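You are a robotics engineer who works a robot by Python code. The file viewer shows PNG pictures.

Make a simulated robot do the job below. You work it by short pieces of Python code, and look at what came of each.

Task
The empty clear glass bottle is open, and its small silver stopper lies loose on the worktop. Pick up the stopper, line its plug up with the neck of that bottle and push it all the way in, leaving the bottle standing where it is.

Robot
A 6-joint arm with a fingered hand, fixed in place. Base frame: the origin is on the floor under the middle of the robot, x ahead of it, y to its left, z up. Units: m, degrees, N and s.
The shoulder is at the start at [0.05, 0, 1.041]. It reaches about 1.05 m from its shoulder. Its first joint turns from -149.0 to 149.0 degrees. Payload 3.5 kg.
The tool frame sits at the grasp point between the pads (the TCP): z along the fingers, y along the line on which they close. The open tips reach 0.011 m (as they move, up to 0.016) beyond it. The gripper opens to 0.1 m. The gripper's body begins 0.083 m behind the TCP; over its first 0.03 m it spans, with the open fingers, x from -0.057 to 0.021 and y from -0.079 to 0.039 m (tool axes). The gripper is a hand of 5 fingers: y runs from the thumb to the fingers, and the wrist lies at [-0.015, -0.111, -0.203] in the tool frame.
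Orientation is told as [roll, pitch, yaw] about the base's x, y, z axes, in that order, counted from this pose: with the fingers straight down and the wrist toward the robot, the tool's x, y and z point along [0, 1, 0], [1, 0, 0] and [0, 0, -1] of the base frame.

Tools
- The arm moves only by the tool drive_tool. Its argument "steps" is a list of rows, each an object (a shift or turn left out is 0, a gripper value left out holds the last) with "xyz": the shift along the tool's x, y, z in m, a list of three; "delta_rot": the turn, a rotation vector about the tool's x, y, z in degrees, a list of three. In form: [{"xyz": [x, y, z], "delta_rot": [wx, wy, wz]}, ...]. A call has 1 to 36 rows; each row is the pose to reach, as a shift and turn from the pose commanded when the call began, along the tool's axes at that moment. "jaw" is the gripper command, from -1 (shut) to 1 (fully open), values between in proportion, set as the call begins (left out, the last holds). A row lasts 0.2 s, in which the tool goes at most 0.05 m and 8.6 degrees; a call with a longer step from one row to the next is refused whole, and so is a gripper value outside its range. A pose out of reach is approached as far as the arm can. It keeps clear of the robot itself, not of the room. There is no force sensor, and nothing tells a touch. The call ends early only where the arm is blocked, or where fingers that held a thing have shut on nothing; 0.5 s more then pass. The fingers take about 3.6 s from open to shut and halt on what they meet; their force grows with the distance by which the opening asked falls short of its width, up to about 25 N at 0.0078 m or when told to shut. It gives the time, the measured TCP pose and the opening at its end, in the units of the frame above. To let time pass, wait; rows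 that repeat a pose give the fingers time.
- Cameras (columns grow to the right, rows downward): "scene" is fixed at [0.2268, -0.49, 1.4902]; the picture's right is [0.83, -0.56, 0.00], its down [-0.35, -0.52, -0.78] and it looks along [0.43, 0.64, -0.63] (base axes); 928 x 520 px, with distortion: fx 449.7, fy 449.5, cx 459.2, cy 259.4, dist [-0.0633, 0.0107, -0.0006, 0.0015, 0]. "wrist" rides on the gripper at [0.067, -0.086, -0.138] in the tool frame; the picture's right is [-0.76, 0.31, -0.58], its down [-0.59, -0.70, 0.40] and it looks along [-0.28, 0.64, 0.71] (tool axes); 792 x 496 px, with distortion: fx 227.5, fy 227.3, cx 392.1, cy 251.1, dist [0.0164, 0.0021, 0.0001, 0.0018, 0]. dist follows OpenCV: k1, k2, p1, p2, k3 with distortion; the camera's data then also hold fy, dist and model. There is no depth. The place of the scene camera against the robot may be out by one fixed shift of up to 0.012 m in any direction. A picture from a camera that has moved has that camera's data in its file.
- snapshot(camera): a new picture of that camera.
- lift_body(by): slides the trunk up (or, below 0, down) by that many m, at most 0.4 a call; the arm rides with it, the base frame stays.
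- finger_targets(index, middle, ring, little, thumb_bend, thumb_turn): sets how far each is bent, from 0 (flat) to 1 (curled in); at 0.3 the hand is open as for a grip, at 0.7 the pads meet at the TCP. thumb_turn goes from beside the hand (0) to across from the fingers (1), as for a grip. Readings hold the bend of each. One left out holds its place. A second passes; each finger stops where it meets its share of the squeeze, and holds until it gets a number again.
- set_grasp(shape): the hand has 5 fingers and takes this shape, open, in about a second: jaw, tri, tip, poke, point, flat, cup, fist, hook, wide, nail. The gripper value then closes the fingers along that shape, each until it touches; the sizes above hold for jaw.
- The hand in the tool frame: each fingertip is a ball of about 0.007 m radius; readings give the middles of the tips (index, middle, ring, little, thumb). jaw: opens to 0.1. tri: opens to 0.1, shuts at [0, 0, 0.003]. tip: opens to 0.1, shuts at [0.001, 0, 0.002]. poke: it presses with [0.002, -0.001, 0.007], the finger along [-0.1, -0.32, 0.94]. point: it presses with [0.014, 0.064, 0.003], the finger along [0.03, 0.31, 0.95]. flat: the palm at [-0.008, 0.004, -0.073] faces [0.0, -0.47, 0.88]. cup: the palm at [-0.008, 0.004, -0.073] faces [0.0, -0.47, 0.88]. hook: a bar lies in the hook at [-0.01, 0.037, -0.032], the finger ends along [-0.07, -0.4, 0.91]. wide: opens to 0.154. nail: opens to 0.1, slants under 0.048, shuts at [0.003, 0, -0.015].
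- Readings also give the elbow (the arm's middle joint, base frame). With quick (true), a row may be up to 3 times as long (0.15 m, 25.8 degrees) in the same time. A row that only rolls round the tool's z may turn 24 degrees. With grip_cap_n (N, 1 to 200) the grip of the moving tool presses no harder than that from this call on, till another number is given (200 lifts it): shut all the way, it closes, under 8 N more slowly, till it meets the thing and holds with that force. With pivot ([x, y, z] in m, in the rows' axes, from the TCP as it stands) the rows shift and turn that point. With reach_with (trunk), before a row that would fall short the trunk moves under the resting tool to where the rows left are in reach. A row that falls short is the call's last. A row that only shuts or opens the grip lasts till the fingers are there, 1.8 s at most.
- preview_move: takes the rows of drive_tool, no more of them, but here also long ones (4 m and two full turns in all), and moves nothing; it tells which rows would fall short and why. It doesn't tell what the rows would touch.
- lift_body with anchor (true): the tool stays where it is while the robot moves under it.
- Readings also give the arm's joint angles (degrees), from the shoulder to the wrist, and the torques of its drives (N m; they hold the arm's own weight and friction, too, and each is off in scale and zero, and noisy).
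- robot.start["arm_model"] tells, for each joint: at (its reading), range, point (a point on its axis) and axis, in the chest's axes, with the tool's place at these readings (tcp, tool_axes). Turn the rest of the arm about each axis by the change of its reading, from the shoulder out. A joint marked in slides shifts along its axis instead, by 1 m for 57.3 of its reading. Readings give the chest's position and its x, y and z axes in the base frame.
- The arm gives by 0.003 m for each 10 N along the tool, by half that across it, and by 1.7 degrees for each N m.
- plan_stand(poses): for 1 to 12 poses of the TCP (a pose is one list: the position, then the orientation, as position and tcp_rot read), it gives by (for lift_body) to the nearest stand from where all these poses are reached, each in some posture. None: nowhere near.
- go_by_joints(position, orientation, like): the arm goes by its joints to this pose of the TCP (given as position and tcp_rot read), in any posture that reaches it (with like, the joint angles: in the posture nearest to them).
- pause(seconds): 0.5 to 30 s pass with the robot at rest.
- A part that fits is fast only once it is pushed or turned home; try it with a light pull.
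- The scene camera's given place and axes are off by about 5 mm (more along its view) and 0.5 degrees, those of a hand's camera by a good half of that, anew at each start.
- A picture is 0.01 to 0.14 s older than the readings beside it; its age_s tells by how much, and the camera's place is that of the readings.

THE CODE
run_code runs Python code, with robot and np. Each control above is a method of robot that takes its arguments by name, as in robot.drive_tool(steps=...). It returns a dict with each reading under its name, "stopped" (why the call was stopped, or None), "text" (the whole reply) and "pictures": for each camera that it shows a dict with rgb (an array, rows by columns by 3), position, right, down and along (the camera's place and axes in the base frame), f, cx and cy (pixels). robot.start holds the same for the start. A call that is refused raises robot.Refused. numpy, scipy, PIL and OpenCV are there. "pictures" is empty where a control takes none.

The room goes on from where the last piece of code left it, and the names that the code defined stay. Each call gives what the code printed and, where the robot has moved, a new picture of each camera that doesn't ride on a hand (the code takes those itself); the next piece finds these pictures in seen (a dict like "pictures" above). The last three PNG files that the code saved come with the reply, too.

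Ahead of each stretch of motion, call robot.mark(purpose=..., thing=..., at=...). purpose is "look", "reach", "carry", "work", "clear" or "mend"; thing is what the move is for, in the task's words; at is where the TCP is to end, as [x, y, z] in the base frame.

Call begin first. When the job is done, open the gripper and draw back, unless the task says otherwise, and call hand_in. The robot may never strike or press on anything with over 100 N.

Request:
begin()

```text
The code runs in /workdir/runs/start0.
time_s: 0.0
position: [0.5002, 0.3069, 1.2013]
tcp_rot: [0.0, 0.1, 0.1]
finger_gap: 0.0999
shape: jaw
bend: [0.3, 0.3, 0.3, 0.3, 0.3, 0.98]
fingertips: [[0.0056, 0.0555, -0.0006], [-0.0104, 0.0572, 0.0038], [-0.0285, 0.0568, -0.0005], [-0.0431, 0.0535, -0.0207], [0.0002, -0.0584, 0.0027]]
joint angles: [-40.5, 129.3, 0.0, 5.5, -23.3, -98.7, 30.6]
joint torques: [0.29, 14.03, 0.71, 17.19, -0.63, 0.89, 0.33]
elbow: [0.3287, 0.241, 1.3453]
trunk travel left (down, up): [-0.536, 0.174]
chest position: [0.0006, 0.0016, 1.0411]
chest axes: [[1.0, 0.0004, -0.0003], [-0.0004, 1.0, -0.0014], [0.0003, 0.0014, 1.0]]
at 0 s; pictures: scene
```

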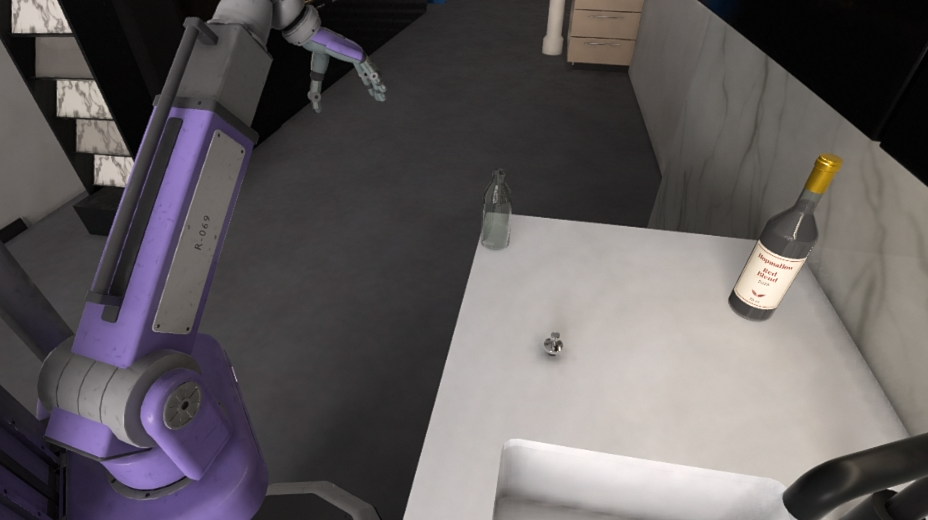

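```python
import cv2, json
from PIL import Image
s=robot.start
print(s.keys())
print(s['arm_model'])
print({k:v for k,v in s['pictures']['scene'].items() if k!='rgb'})
r=robot.snapshot(camera='wrist')
print(r['text'])
w0=r['pictures']['wrist']
print({k:v for k,v in w0.items() if k!='rgb'})
Image.fromarray(w0['rgb']).save('w0.png')
sc0=s['pictures']['scene']
def crop(p,x0,y0,x1,y1,k,name):
    im=p['rgb'] if isinstance(p,dict) else p
    im=cv2.resize(np.ascontiguousarray(im[y0:y1,x0:x1]),None,fx=k,fy=k,interpolation=cv2.INTER_CUBIC)
    Image.fromarray(im).save(name)
crop(sc0,520,315,590,375,14,'a.png')
crop(sc0,455,155,545,265,9,'b.png')
```

```text
dict_keys(['stopped', 'text', 'time_s', 'position', 'tcp_rot', 'finger_gap', 'shape', 'bend', 'fingertips', 'joint angles', 'joint torques', 'elbow', 'trunk travel left (down, up)', 'chest position', 'chest axes', 'pictures', 'arm_model'])
{'at': [-40.52, 129.26, 0.0, 5.49, -23.26, -98.67, 30.59], 'range': [[-147.0, 147.0], [38.0, 138.0], [0.0, 0.0], [0.0, 19.0], [-164.0, 164.0], [-115.0, 115.0], [-172.0, 172.0]], 'point': [[0.0497, -0.0012, -0.1297], [0.0497, -0.0014, 0.0003], [0.2616, 0.1794, 0.2284], [0.3297, 0.2375, 0.3018], [0.3297, 0.2375, 0.3018], [0.3885, 0.2877, 0.3652], [0.4277, 0.2879, 0.3133]], 'axis': [[0.0003, 0.0014, -1.0], [0.6497, -0.7602, -0.0009], [0.0, 0.0, 0.0], [0.5885, 0.5022, 0.6336], [0.5885, 0.5022, 0.6336], [0.4068, -0.8612, 0.3048], [0.6021, 0.0018, -0.7985]], 'slides': [False, False, False, True, False, False, False], 'tcp': [0.4998, 0.3032, 0.1623], 'tool_axes': [[-0.0005, 1.0, 0.0019], [1.0, 0.0005, 0.0003], [0.0003, 0.0019, -1.0]]}
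{'position': array([ 0.2268, -0.49  ,  1.4902]), 'right': array([ 0.83  , -0.5577,  0.    ]), 'down': array([-0.3513, -0.5228, -0.7767]), 'along': array([ 0.4332,  0.6447, -0.6299]), 'f': 449.7, 'cx': 459.2, 'cy': 259.4, 'fy': 449.5, 'dist': array([-0.0633,  0.0107, -0.0006,  0.0015,  0.    ]), 'model': 'radial', 'age_s': 0.033}
taken
{'position': array([0.4116, 0.3736, 1.3395]), 'right': array([ 0.3073, -0.7561,  0.5779]), 'down': array([-0.7022, -0.59  , -0.3985]), 'along': array([ 0.6423, -0.2833, -0.7122]), 'f': 227.5, 'cx': 392.1, 'cy': 251.1, 'fy': 227.3, 'dist': array([0.0164, 0.0021, 0.0001, 0.0018, 0.    ]), 'model': 'radial', 'age_s': 0.042}
at 0 s; pictures: w0.png, a.png, b.png
```

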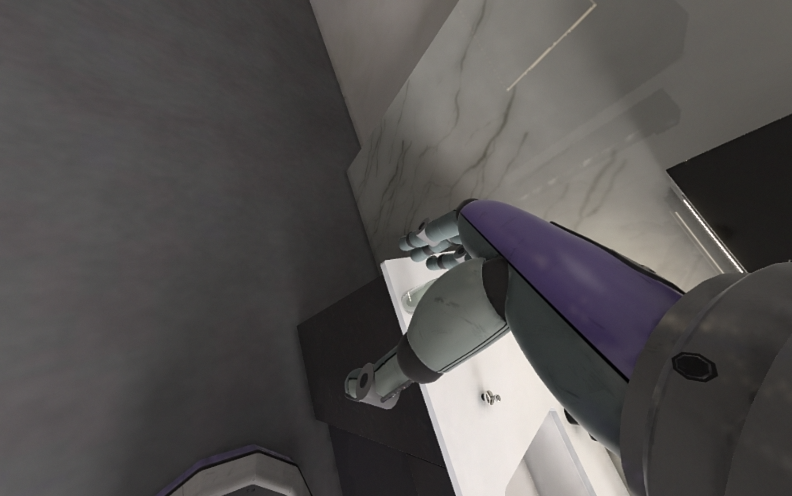

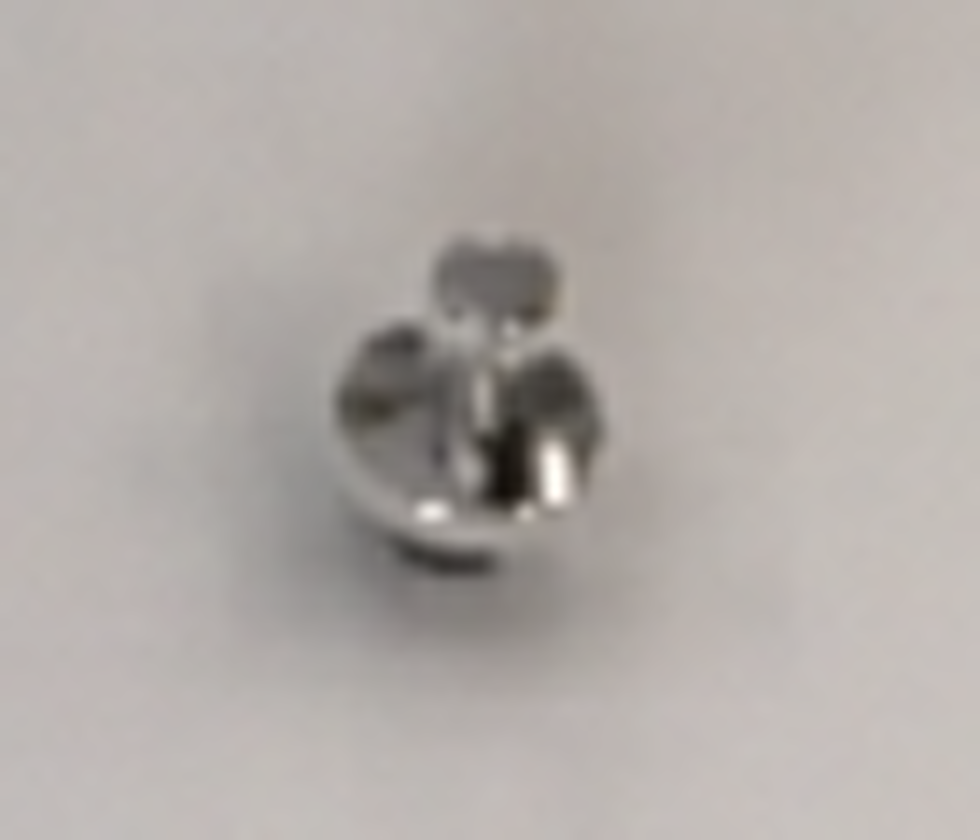

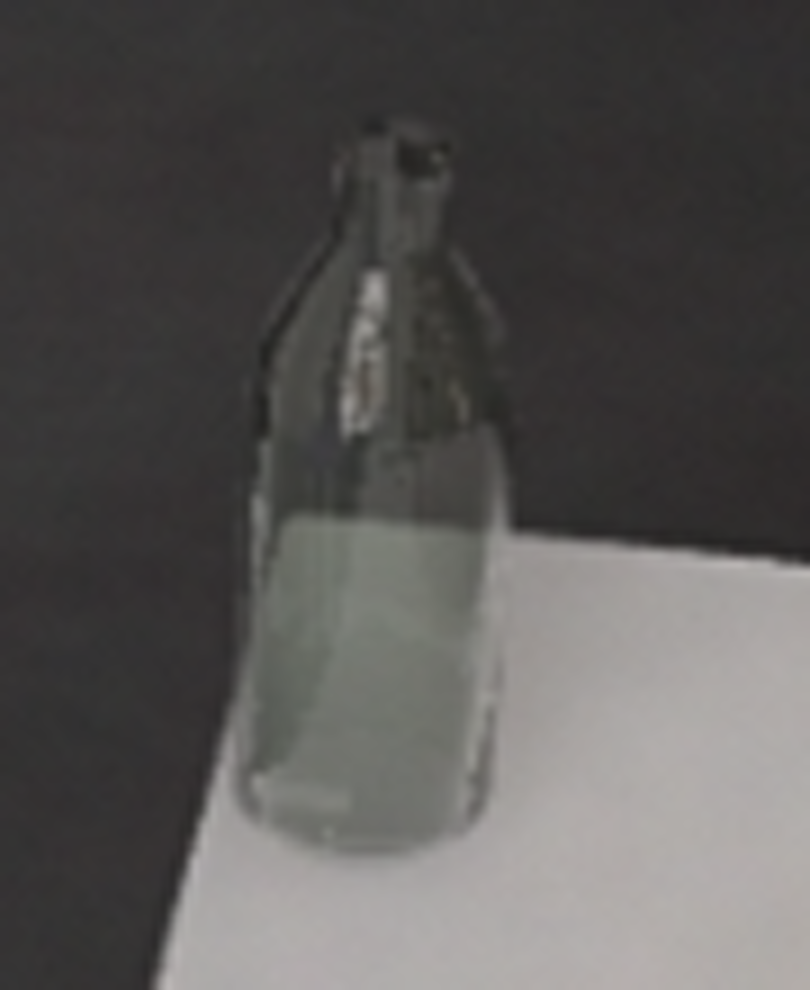

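```python
def avg(cam,n=8):
    ps=[robot.snapshot(camera=cam)['pictures'][cam] for i in range(n)]
    p=dict(ps[-1]); p['rgb']=np.mean([q['rgb'].astype(float) for q in ps],0).round().astype(np.uint8); return p
w0=avg('wrist'); sc0=avg('scene')
crop(w0,465,378,515,418,20,'a.png')
crop(w0,370,240,450,330,11,'b.png')
crop(sc0,530,320,580,370,20,'c.png')
def Kof(p): return np.array([[p['f'],0,p['cx']],[0,p['fy'],p['cy']],[0,0,1]])
def Rof(p): return np.array([p['right'],p['down'],p['along']])
def ray(p,u,v):
    x=cv2.undistortPoints(np.array([[[u,v]]],float),Kof(p),np.array(p['dist']))[0,0]
    d=Rof(p).T@np.array([x[0],x[1],1]); return np.array(p['position']),d/np.linalg.norm(d)
def proj(p,X):
    X=np.atleast_2d(np.array(X,float)); c=(X-p['position'])@Rof(p).T
    return cv2.projectPoints(c,np.zeros(3),np.zeros(3),Kof(p),np.array(p['dist']))[0][:,0]
def tri(rs):
    A=np.zeros((3,3));b=np.zeros(3)
    for o,d in rs:
        M=np.eye(3)-np.outer(d,d);A+=M;b+=M@o
    X=np.linalg.solve(A,b)
    return X,[np.linalg.norm(np.cross(X-o,d)) for o,d in rs]
def onz(p,u,v,z):
    o,d=ray(p,u,v); return o+d*(z-o[2])/d[2]
np.set_printoptions(precision=4,suppress=True)
print(tri([ray(sc0,553.3,345),ray(w0,488,397.5)]))
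print(tri([ray(sc0,555,334.5),ray(w0,498,399)]))
print(tri([ray(sc0,495,242),ray(w0,410,302)]))
print(tri([ray(sc0,507,440),ray(w0,552,410)]))
```

```text
(array([ 0.6044, -0.1839,  0.9296]), [np.float64(0.009548733263845876), np.float64(0.009548733263846016)])
(array([ 0.6028, -0.1845,  0.9563]), [np.float64(0.00936016603913755), np.float64(0.009360166039137143)])
(array([0.7089, 0.1022, 0.9134]), [np.float64(0.008484189023515202), np.float64(0.00848418902351512)])
(array([ 0.5247, -0.2716,  0.9925]), [np.float64(0.09147676072835138), np.float64(0.09147676072835151)])
at 0 s; pictures: a.png, b.png, c.png
```

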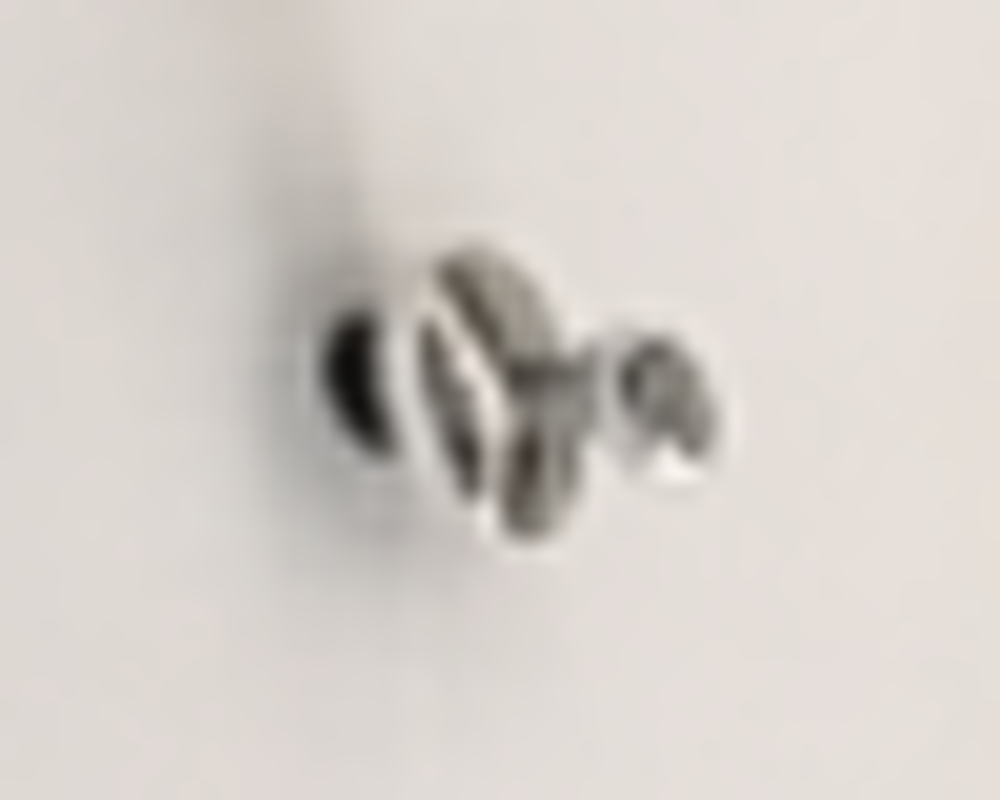

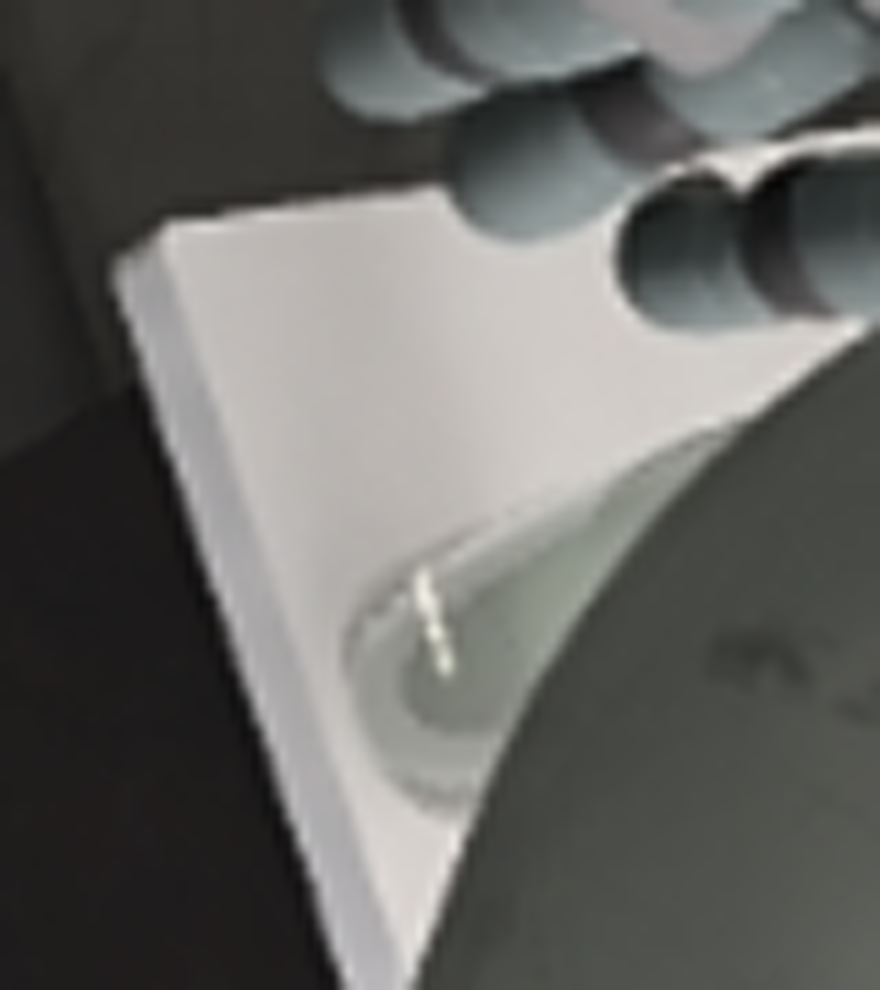

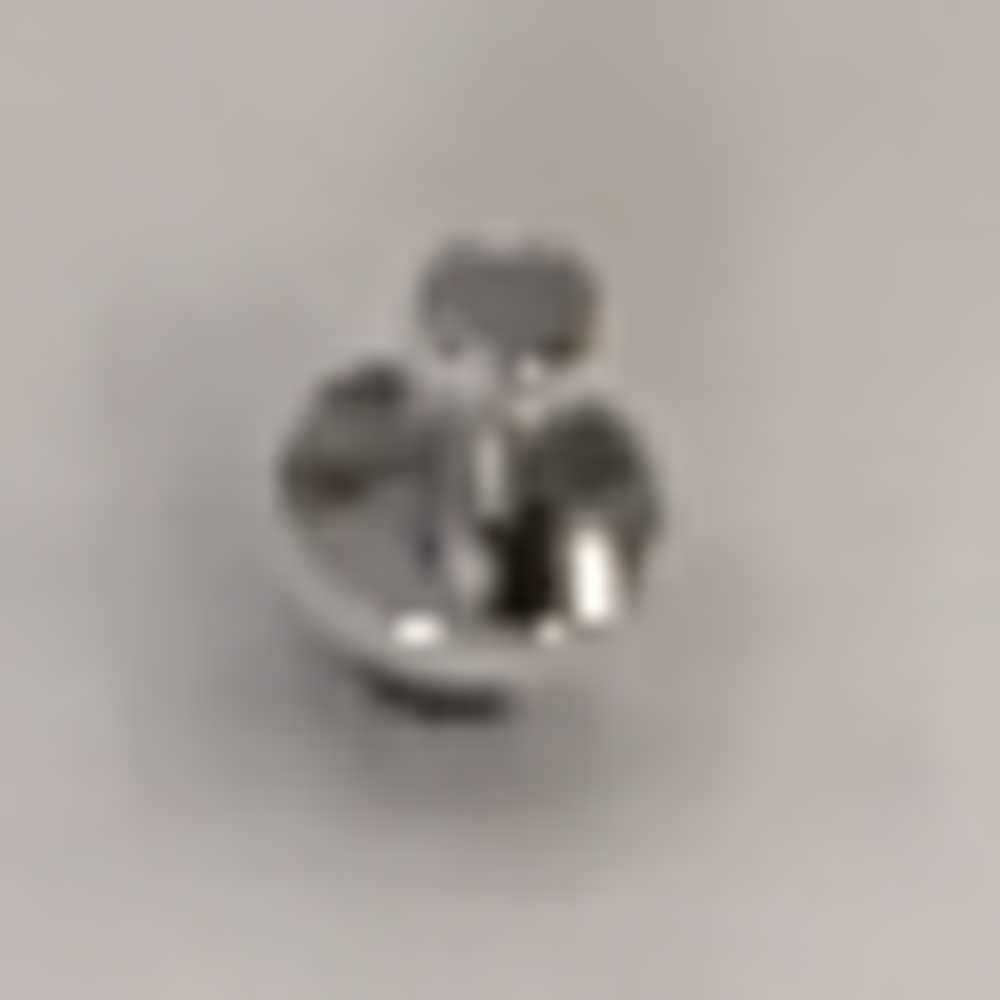

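```python
from scipy.spatial.transform import Rotation as Rot
R0=np.array([[0,1,0],[1,0,0],[0,0,-1.]]).T
def Rtool(rpy): return Rot.from_euler('xyz',rpy,degrees=True).as_matrix()@R0
o,d=ray(sc0,499,172.5)
for z in [1.06,1.07,1.08,1.09,1.1]: print(o+d*(z-o[2])/d[2])
print(onz(sc0,495.5,241,0.91), onz(sc0,750,305,0.91))
Rt=Rtool(s['tcp_rot']); tips=np.array(s['fingertips'])@Rt.T+s['position']
print(proj(sc0,tips)); print(proj(w0,tips))
def show(p,x0,y0,x1,y1,k,name,pts=(),curves=(),gain=1,gamma=1):
    im=cv2.resize(np.ascontiguousarray(p['rgb'][y0:y1,x0:x1]),None,fx=k,fy=k,interpolation=cv2.INTER_CUBIC)
    im=(np.clip((im/255.*gain),0,1)**gamma*255).astype(np.uint8)
    T=lambda q:((np.array(q)-[x0,y0]+0.5)*k-0.5)
    for q in pts: cv2.drawMarker(im,tuple(int(round(a)) for a in T(q)),(255,0,0),cv2.MARKER_CROSS,12,1)
    for c in curves: cv2.polylines(im,[np.round(T(c)*16).astype(np.int32)],False,(0,255,0),1,cv2.LINE_AA,4)
    if name: Image.fromarray(im).save(name)
    return im
show(sc0,290,40,400,125,9,'a.png',proj(sc0,tips),gamma=0.7)
show(w0,330,200,480,420,5,'b.png',proj(w0,tips),gamma=0.7)
print(robot.plan_stand(poses=[[0.604,-0.184,0.945,0,0,0],[0.604,-0.184,1.05,0,0,0],[0.55,0.05,1.15,0,0,0],[0.58,-0.08,1.1,0,0,0],[0.709,0.102,1.16,0,0,0],[0.709,0.102,1.09,0,0,0]])['text'])
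```

```text
[0.7426 0.1351 1.06  ]
[0.7306 0.1205 1.07  ]
[0.7187 0.106  1.08  ]
[0.7067 0.0915 1.09  ]
[0.6947 0.0769 1.1   ]
[0.726  0.1125 0.91  ] [ 0.999  -0.3097  0.91  ]
[[367.0532  95.0289]
 [371.7425  99.5288]
 [375.4788 100.0429]
 [376.1255  91.6   ]
 [310.1985 110.3902]]
[[403.9548 239.8177]
 [414.0678 250.7519]
 [430.6456 260.3558]
 [457.0571 264.0622]
 [356.3698 373.4377]]
by: 0.0
at 0 s; pictures: scene, a.png, b.png
```

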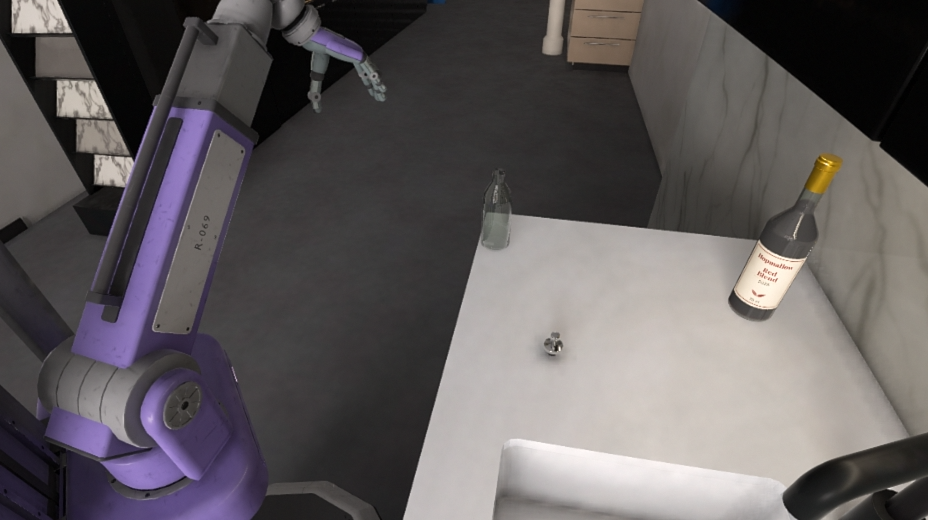

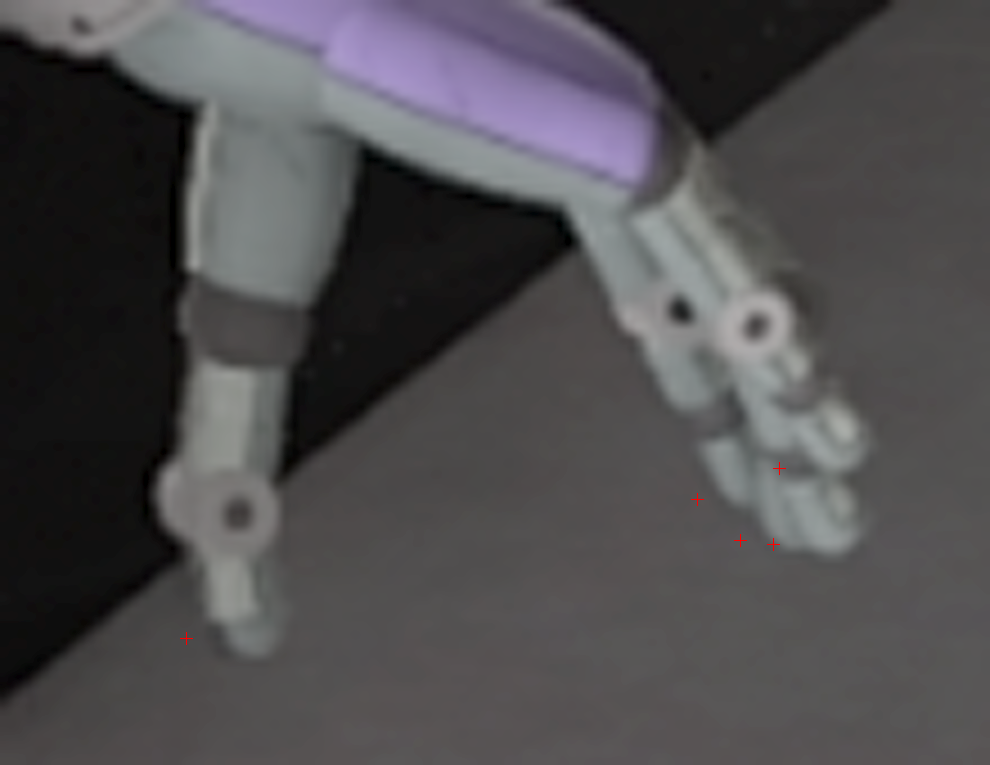

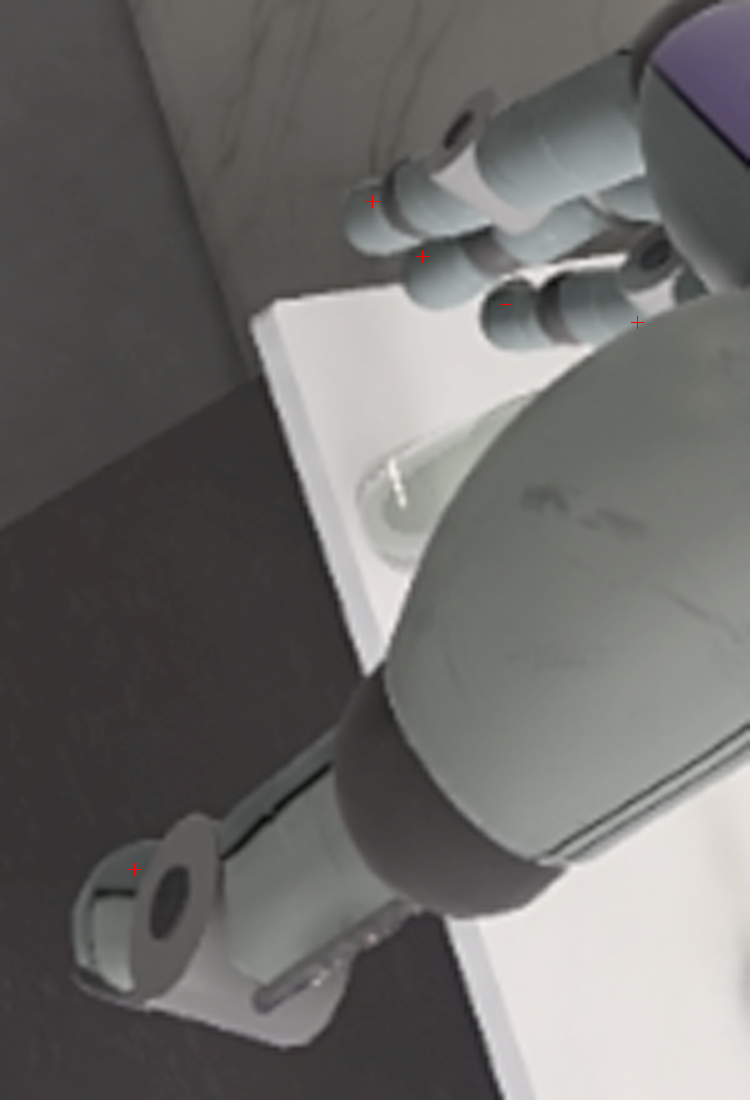

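```python
cmdP=np.array(s['position'],float); cmdR=Rtool(s['tcp_rot'])
last=s
views=[dict(w=w0,s=sc0,r=s)]
def rows_to(P,R=None,step=0.035,astep=6,via=None,n=None):
    P=np.array(P,float); R=cmdR if R is None else R
    rv=Rot.from_matrix(cmdR.T@R).as_rotvec(degrees=True)
    L=np.linalg.norm(P-cmdP) if via is None else np.linalg.norm(np.array(via)-cmdP)+np.linalg.norm(P-np.array(via))
    if n is None: n=int(max(1,np.ceil(L/step),np.ceil(np.linalg.norm(rv)/astep)))
    rows=[]
    for i in range(1,n+1):
        t=i/n
        if n>3: t=0.5*t+0.5*(3*t*t-2*t**3)
        X=cmdP+(P-cmdP)*t if via is None else (1-t)**2*cmdP+2*t*(1-t)*np.array(via)+t*t*P
        rows.append(dict(xyz=(cmdR.T@(X-cmdP)).tolist(),delta_rot=(rv*t).tolist()))
    return rows,P,R
def move(P,R=None,step=0.035,astep=6,via=None,n=None,**kw):
    global cmdP,cmdR,last
    rows,P,R=rows_to(P,R,step,astep,via,n)
    last=robot.drive_tool(steps=rows,**kw)
    cmdP,cmdR=P,R
    print(last['text']); return last
def grab(n=6):
    v=dict(w=avg('wrist',n),s=avg('scene',n),r=last); views.append(v); return v
robot.mark(purpose='reach',thing='small silver stopper',at=[0.60,-0.18,0.95])
last=robot.set_grasp(shape='tri'); print(last['text'])
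move([0.575,0.06,1.15],Rtool([0,0,0]))
v=grab(); Image.fromarray(v['w']['rgb']).save('a.png')
```

```text
time_s: 0.9
position: [0.5, 0.307, 1.2016]
tcp_rot: [-0.1, 0.1, 0.0]
finger_gap: 0.0999
shape: tri
bend: [0.31, 0.3, 0.9, 0.91, 0.29, 0.98]
fingertips: [[0.0088, 0.0549, 0.0001], [-0.0095, 0.0578, 0.0041], [-0.0245, -0.0148, -0.0351], [-0.035, -0.0133, -0.0405], [0.0002, -0.0584, 0.0027]]
joint angles: [-40.6, 129.3, 0.0, 5.5, -23.4, -98.7, 30.6]
joint torques: [0.19, 14.03, 0.69, 17.03, -0.6, 0.86, 0.34]
elbow: [0.3288, 0.2424, 1.3424]
trunk travel left (down, up): [-0.536, 0.174]
chest position: [0.0006, 0.0016, 1.0411]
chest axes: [[1.0, 0.0, -0.0003], [0.0, 1.0, -0.0014], [0.0003, 0.0014, 1.0]]
time_s: 3.6
position: [0.576, 0.0579, 1.1504]
tcp_rot: [-0.1, 0.1, 0.1]
finger_gap: 0.0999
shape: tri
bend: [0.31, 0.3, 0.93, 0.96, 0.29, 0.98]
fingertips: [[0.0088, 0.0549, 0.0001], [-0.0095, 0.0578, 0.0041], [-0.0241, -0.0173, -0.0401], [-0.0337, -0.0164, -0.0494], [0.0002, -0.0584, 0.0027]]
joint angles: [-5.9, 126.9, 0.0, 2.4, -3.6, -90.1, 4.7]
joint torques: [0.13, 13.67, 0.72, 16.07, -0.27, 0.85, 0.33]
elbow: [0.3828, 0.0355, 1.2921]
joints allow a turn about the tool's z of: [70.0, -60.0]
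trunk travel left (down, up): [-0.536, 0.174]
chest position: [-0.0006, 0.0007, 1.0402]
chest axes: [[1.0, 0.0, -0.0004], [0.0, 1.0, -0.0008], [0.0004, 0.0008, 1.0]]
at 4 s; pictures: scene, a.png
```

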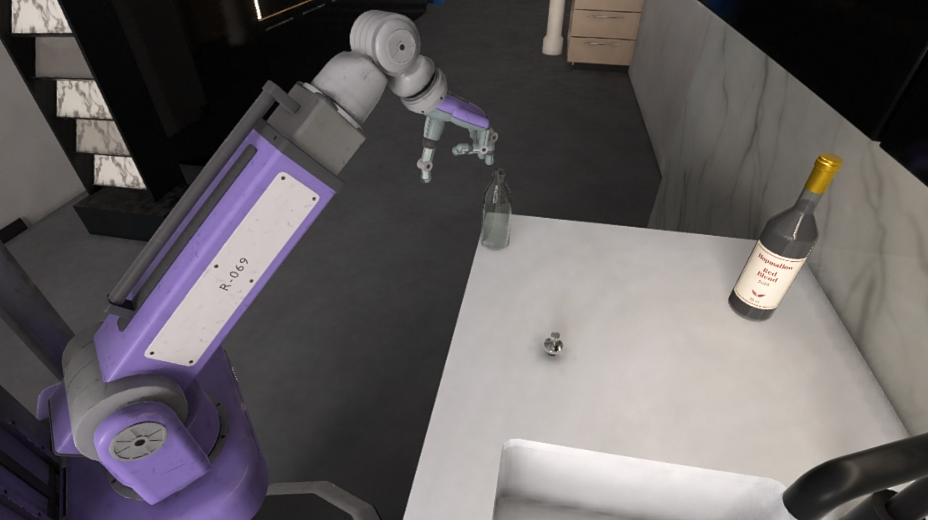

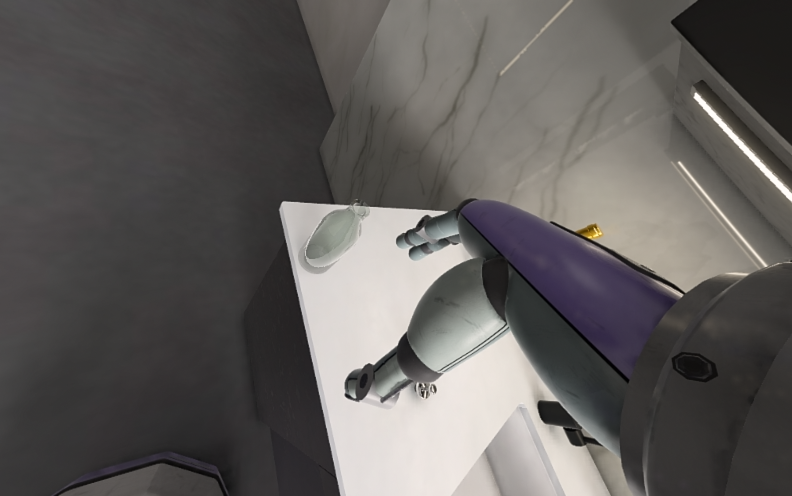

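```python
w1=views[1]['w']; s1=views[1]['s']
show(w1,275,185,385,280,9,'a.png')
show(w1,405,372,450,410,22,'b.png')
def tipsW(r): return np.array(r['fingertips'])@Rtool(r['tcp_rot']).T+r['position']
show(s1,405,110,525,200,8,'c.png',proj(s1,tipsW(last)),gamma=0.7)
print({k:v for k,v in w1.items() if k!='rgb'})
print(tri([ray(w1,424,390),ray(w0,488.5,397.3)]))
print(tri([ray(w1,433,389),ray(w0,498,398)]))
print(tri([ray(w1,284.5,201.5),ray(w0,384.5,259.8)]))
```

```text
{'position': array([0.4884, 0.1253, 1.2893]), 'right': array([ 0.3078, -0.7555,  0.5783]), 'down': array([-0.7028, -0.5902, -0.3971]), 'along': array([ 0.6414, -0.2841, -0.7127]), 'f': 227.5, 'cx': 392.1, 'cy': 251.1, 'fy': 227.3, 'dist': array([0.0164, 0.0021, 0.0001, 0.0018, 0.    ]), 'model': 'radial', 'age_s': 0.042}
(array([ 0.5977, -0.1886,  0.9218]), [np.float64(0.0009733634160373234), np.float64(0.000973363416037103)])
(array([ 0.5966, -0.1817,  0.9525]), [np.float64(9.596193979152733e-05), np.float64(9.596193979165448e-05)])
(array([0.7638, 0.2107, 0.9063]), [np.float64(0.0008619839287630148), np.float64(0.0008619839287630138)])
at 4 s; pictures: a.png, b.png, c.png
```

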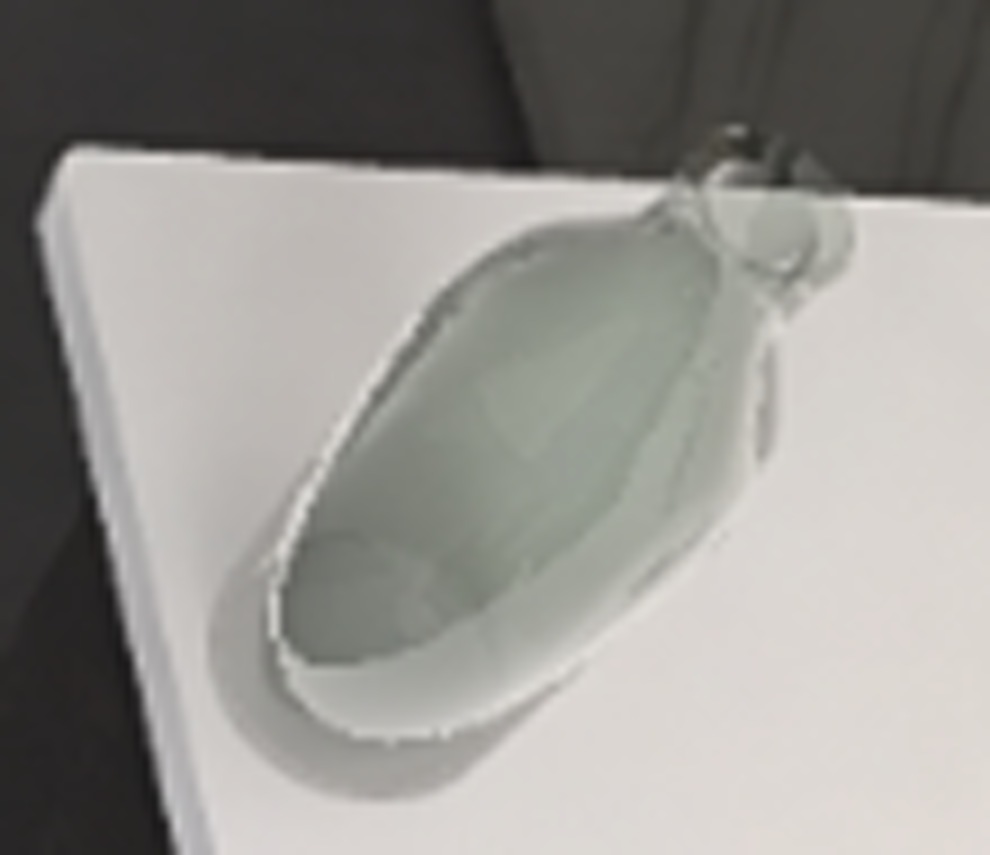

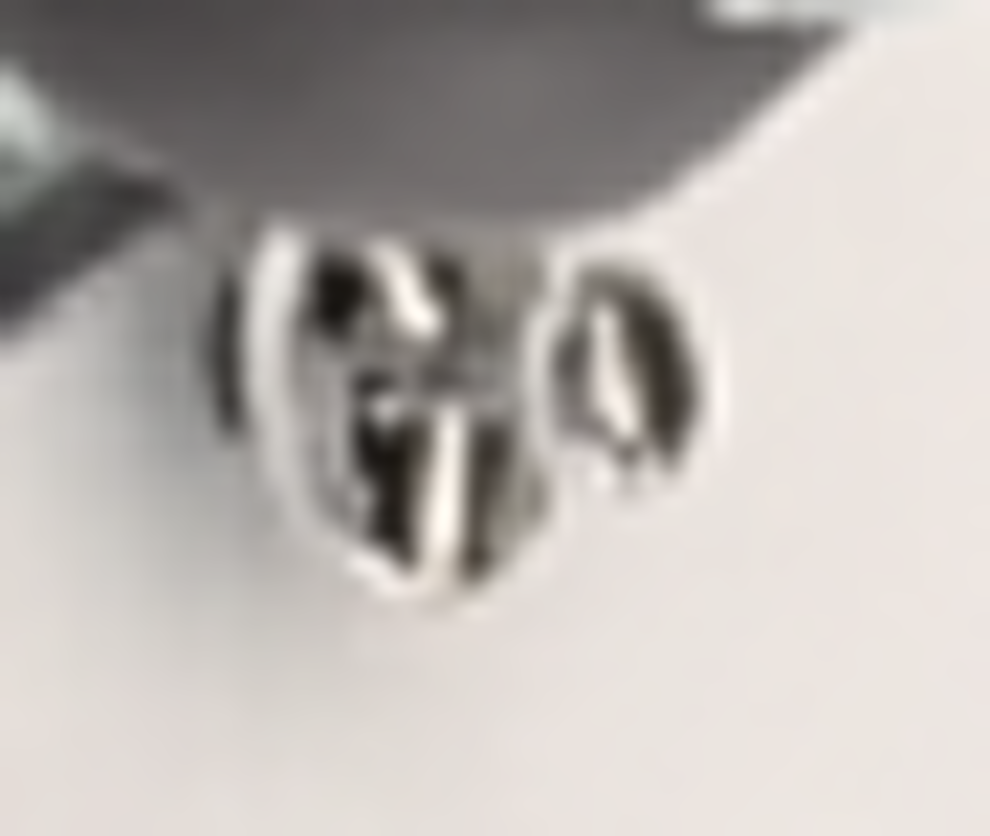

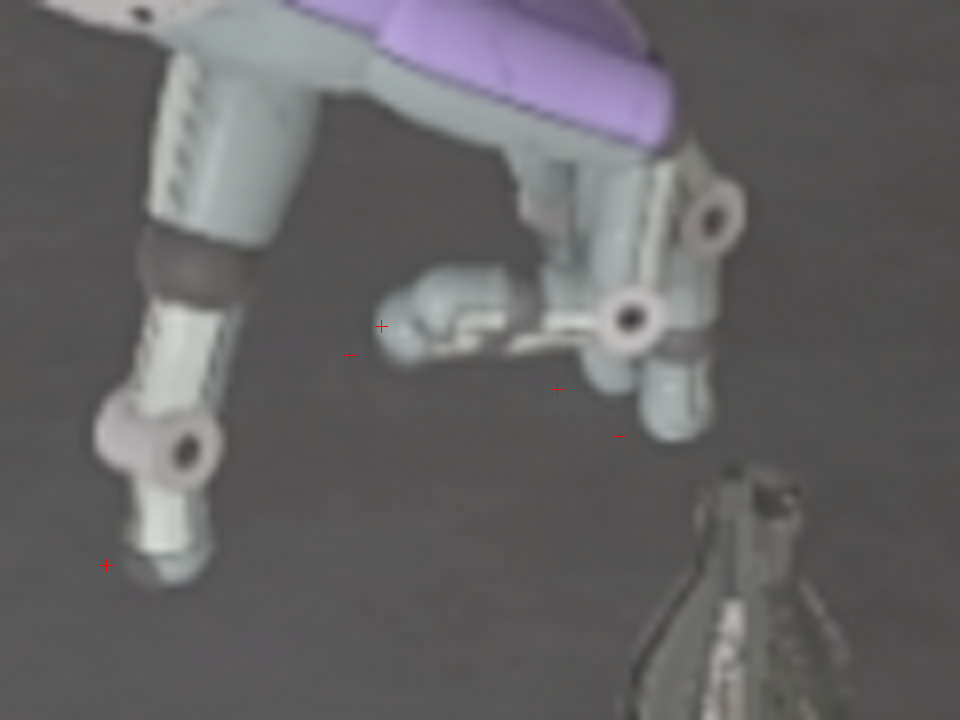

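```python
move([0.59,-0.15,1.07],Rtool([0,0,15]),via=[0.59,-0.07,1.125])
v=grab(); w2=v['w']; Image.fromarray(w2['rgb']).save('a.png')
u=proj(w2,[0.597,-0.185,0.93])[0].astype(int); print(u)
show(w2,u[0]-30,u[1]-25,u[0]+30,u[1]+25,16,'b.png')
u=proj(w2,[0.71,0.11,1.0])[0].astype(int); print(u)
show(w2,u[0]-60,max(0,u[1]-80),u[0]+60,u[1]+70,7,'c.png',gamma=0.8)
```

```text
time_s: 5.5
position: [0.5901, -0.1511, 1.0718]
tcp_rot: [0.0, -0.2, 15.1]
finger_gap: 0.0999
shape: tri
bend: [0.31, 0.3, 0.93, 0.96, 0.29, 0.98]
fingertips: [[0.0088, 0.0549, 0.0001], [-0.0095, 0.0578, 0.0041], [-0.0241, -0.0173, -0.0401], [-0.0337, -0.0164, -0.0494], [0.0002, -0.0584, 0.0027]]
joint angles: [24.2, 116.1, 0.0, 2.9, 22.5, -86.0, -34.7]
joint torques: [-0.26, 15.27, 0.68, 11.43, 0.22, 0.78, 0.37]
elbow: [0.4045, -0.1578, 1.233]
joints allow a turn about the tool's z of: [120.0, -20.0]
trunk travel left (down, up): [-0.536, 0.174]
chest position: [-0.0006, 0.0002, 1.0402]
chest axes: [[1.0, 0.0, -0.0005], [0.0, 1.0, -0.0002], [0.0005, 0.0002, 1.0]]
[344 339]
[264  88]
at 6 s; pictures: scene, a.png, b.png, c.png
```

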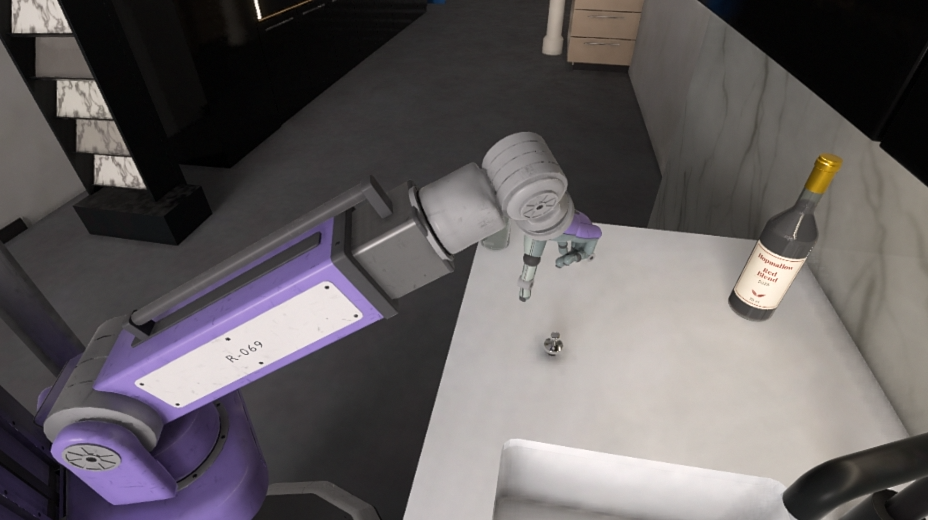

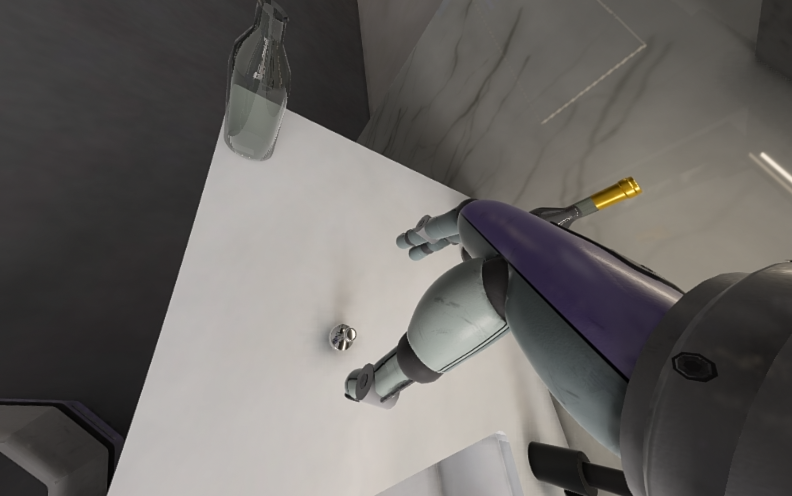

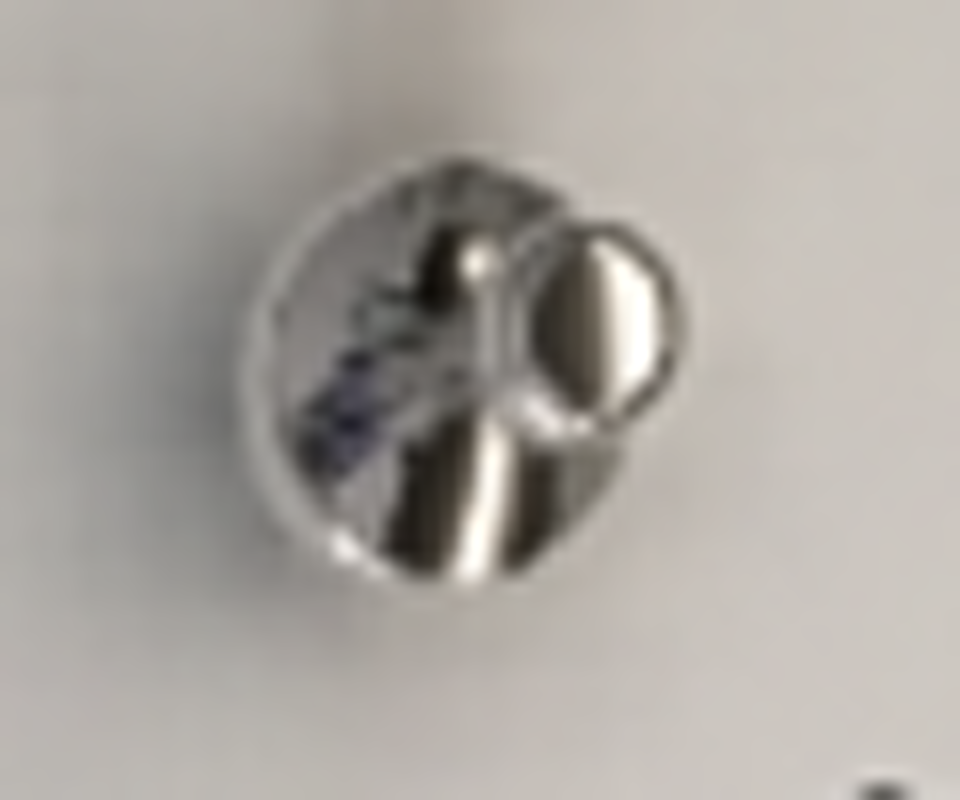

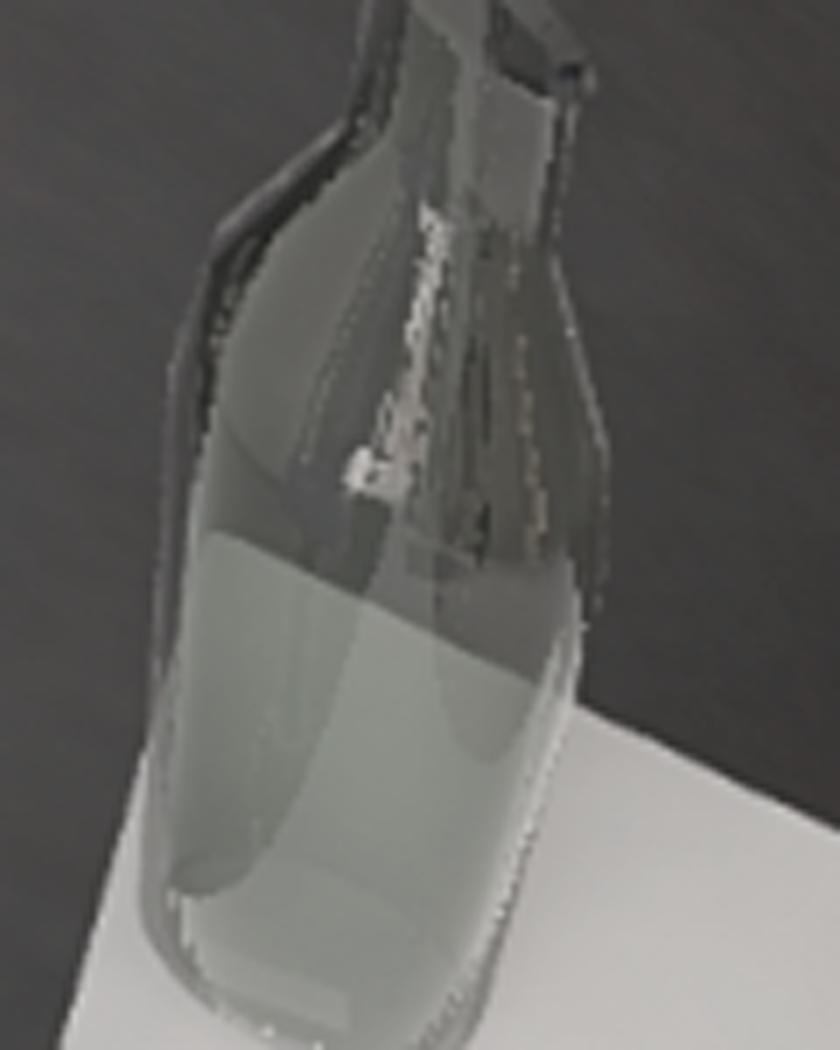

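```python
s2=views[2]['s']
def tile(items,name,k=12,h=14,cols=3,gamma=0.8):
    ims=[]
    for p,u,v in items:
        x0=int(round(u))-h;y0=int(round(v))-h
        im=show(p,x0,y0,x0+2*h+1,y0+2*h+1,k,None,[(u,v)],gamma=gamma).copy()
        cv2.putText(im,f'{u:.1f},{v:.1f}',(4,16),0,0.55,(255,255,0),1); ims.append(im)
    while len(ims)%cols: ims.append(ims[0]*0)
    Image.fromarray(np.vstack([np.hstack(ims[i:i+cols]) for i in range(0,len(ims),cols)])).save(name)
tile([(w2,404,241),(w2,416,254),(w0,433,263),(sc0,317,109),(s1,426,179),(s1,489,160.5),(s1,481,155),(s2,524,297),(s2,560,263)],'a.png')
tile([(w1,597,229),(w2,634,186),(sc0,829,159),(w0,384.5,259.8),(w1,282.7,201),(w0,498,397.4),(w1,433,388.6),(w2,351,334),(sc0,555,334.2)],'b.png')
```

```text
at 6 s; pictures: a.png, b.png
```

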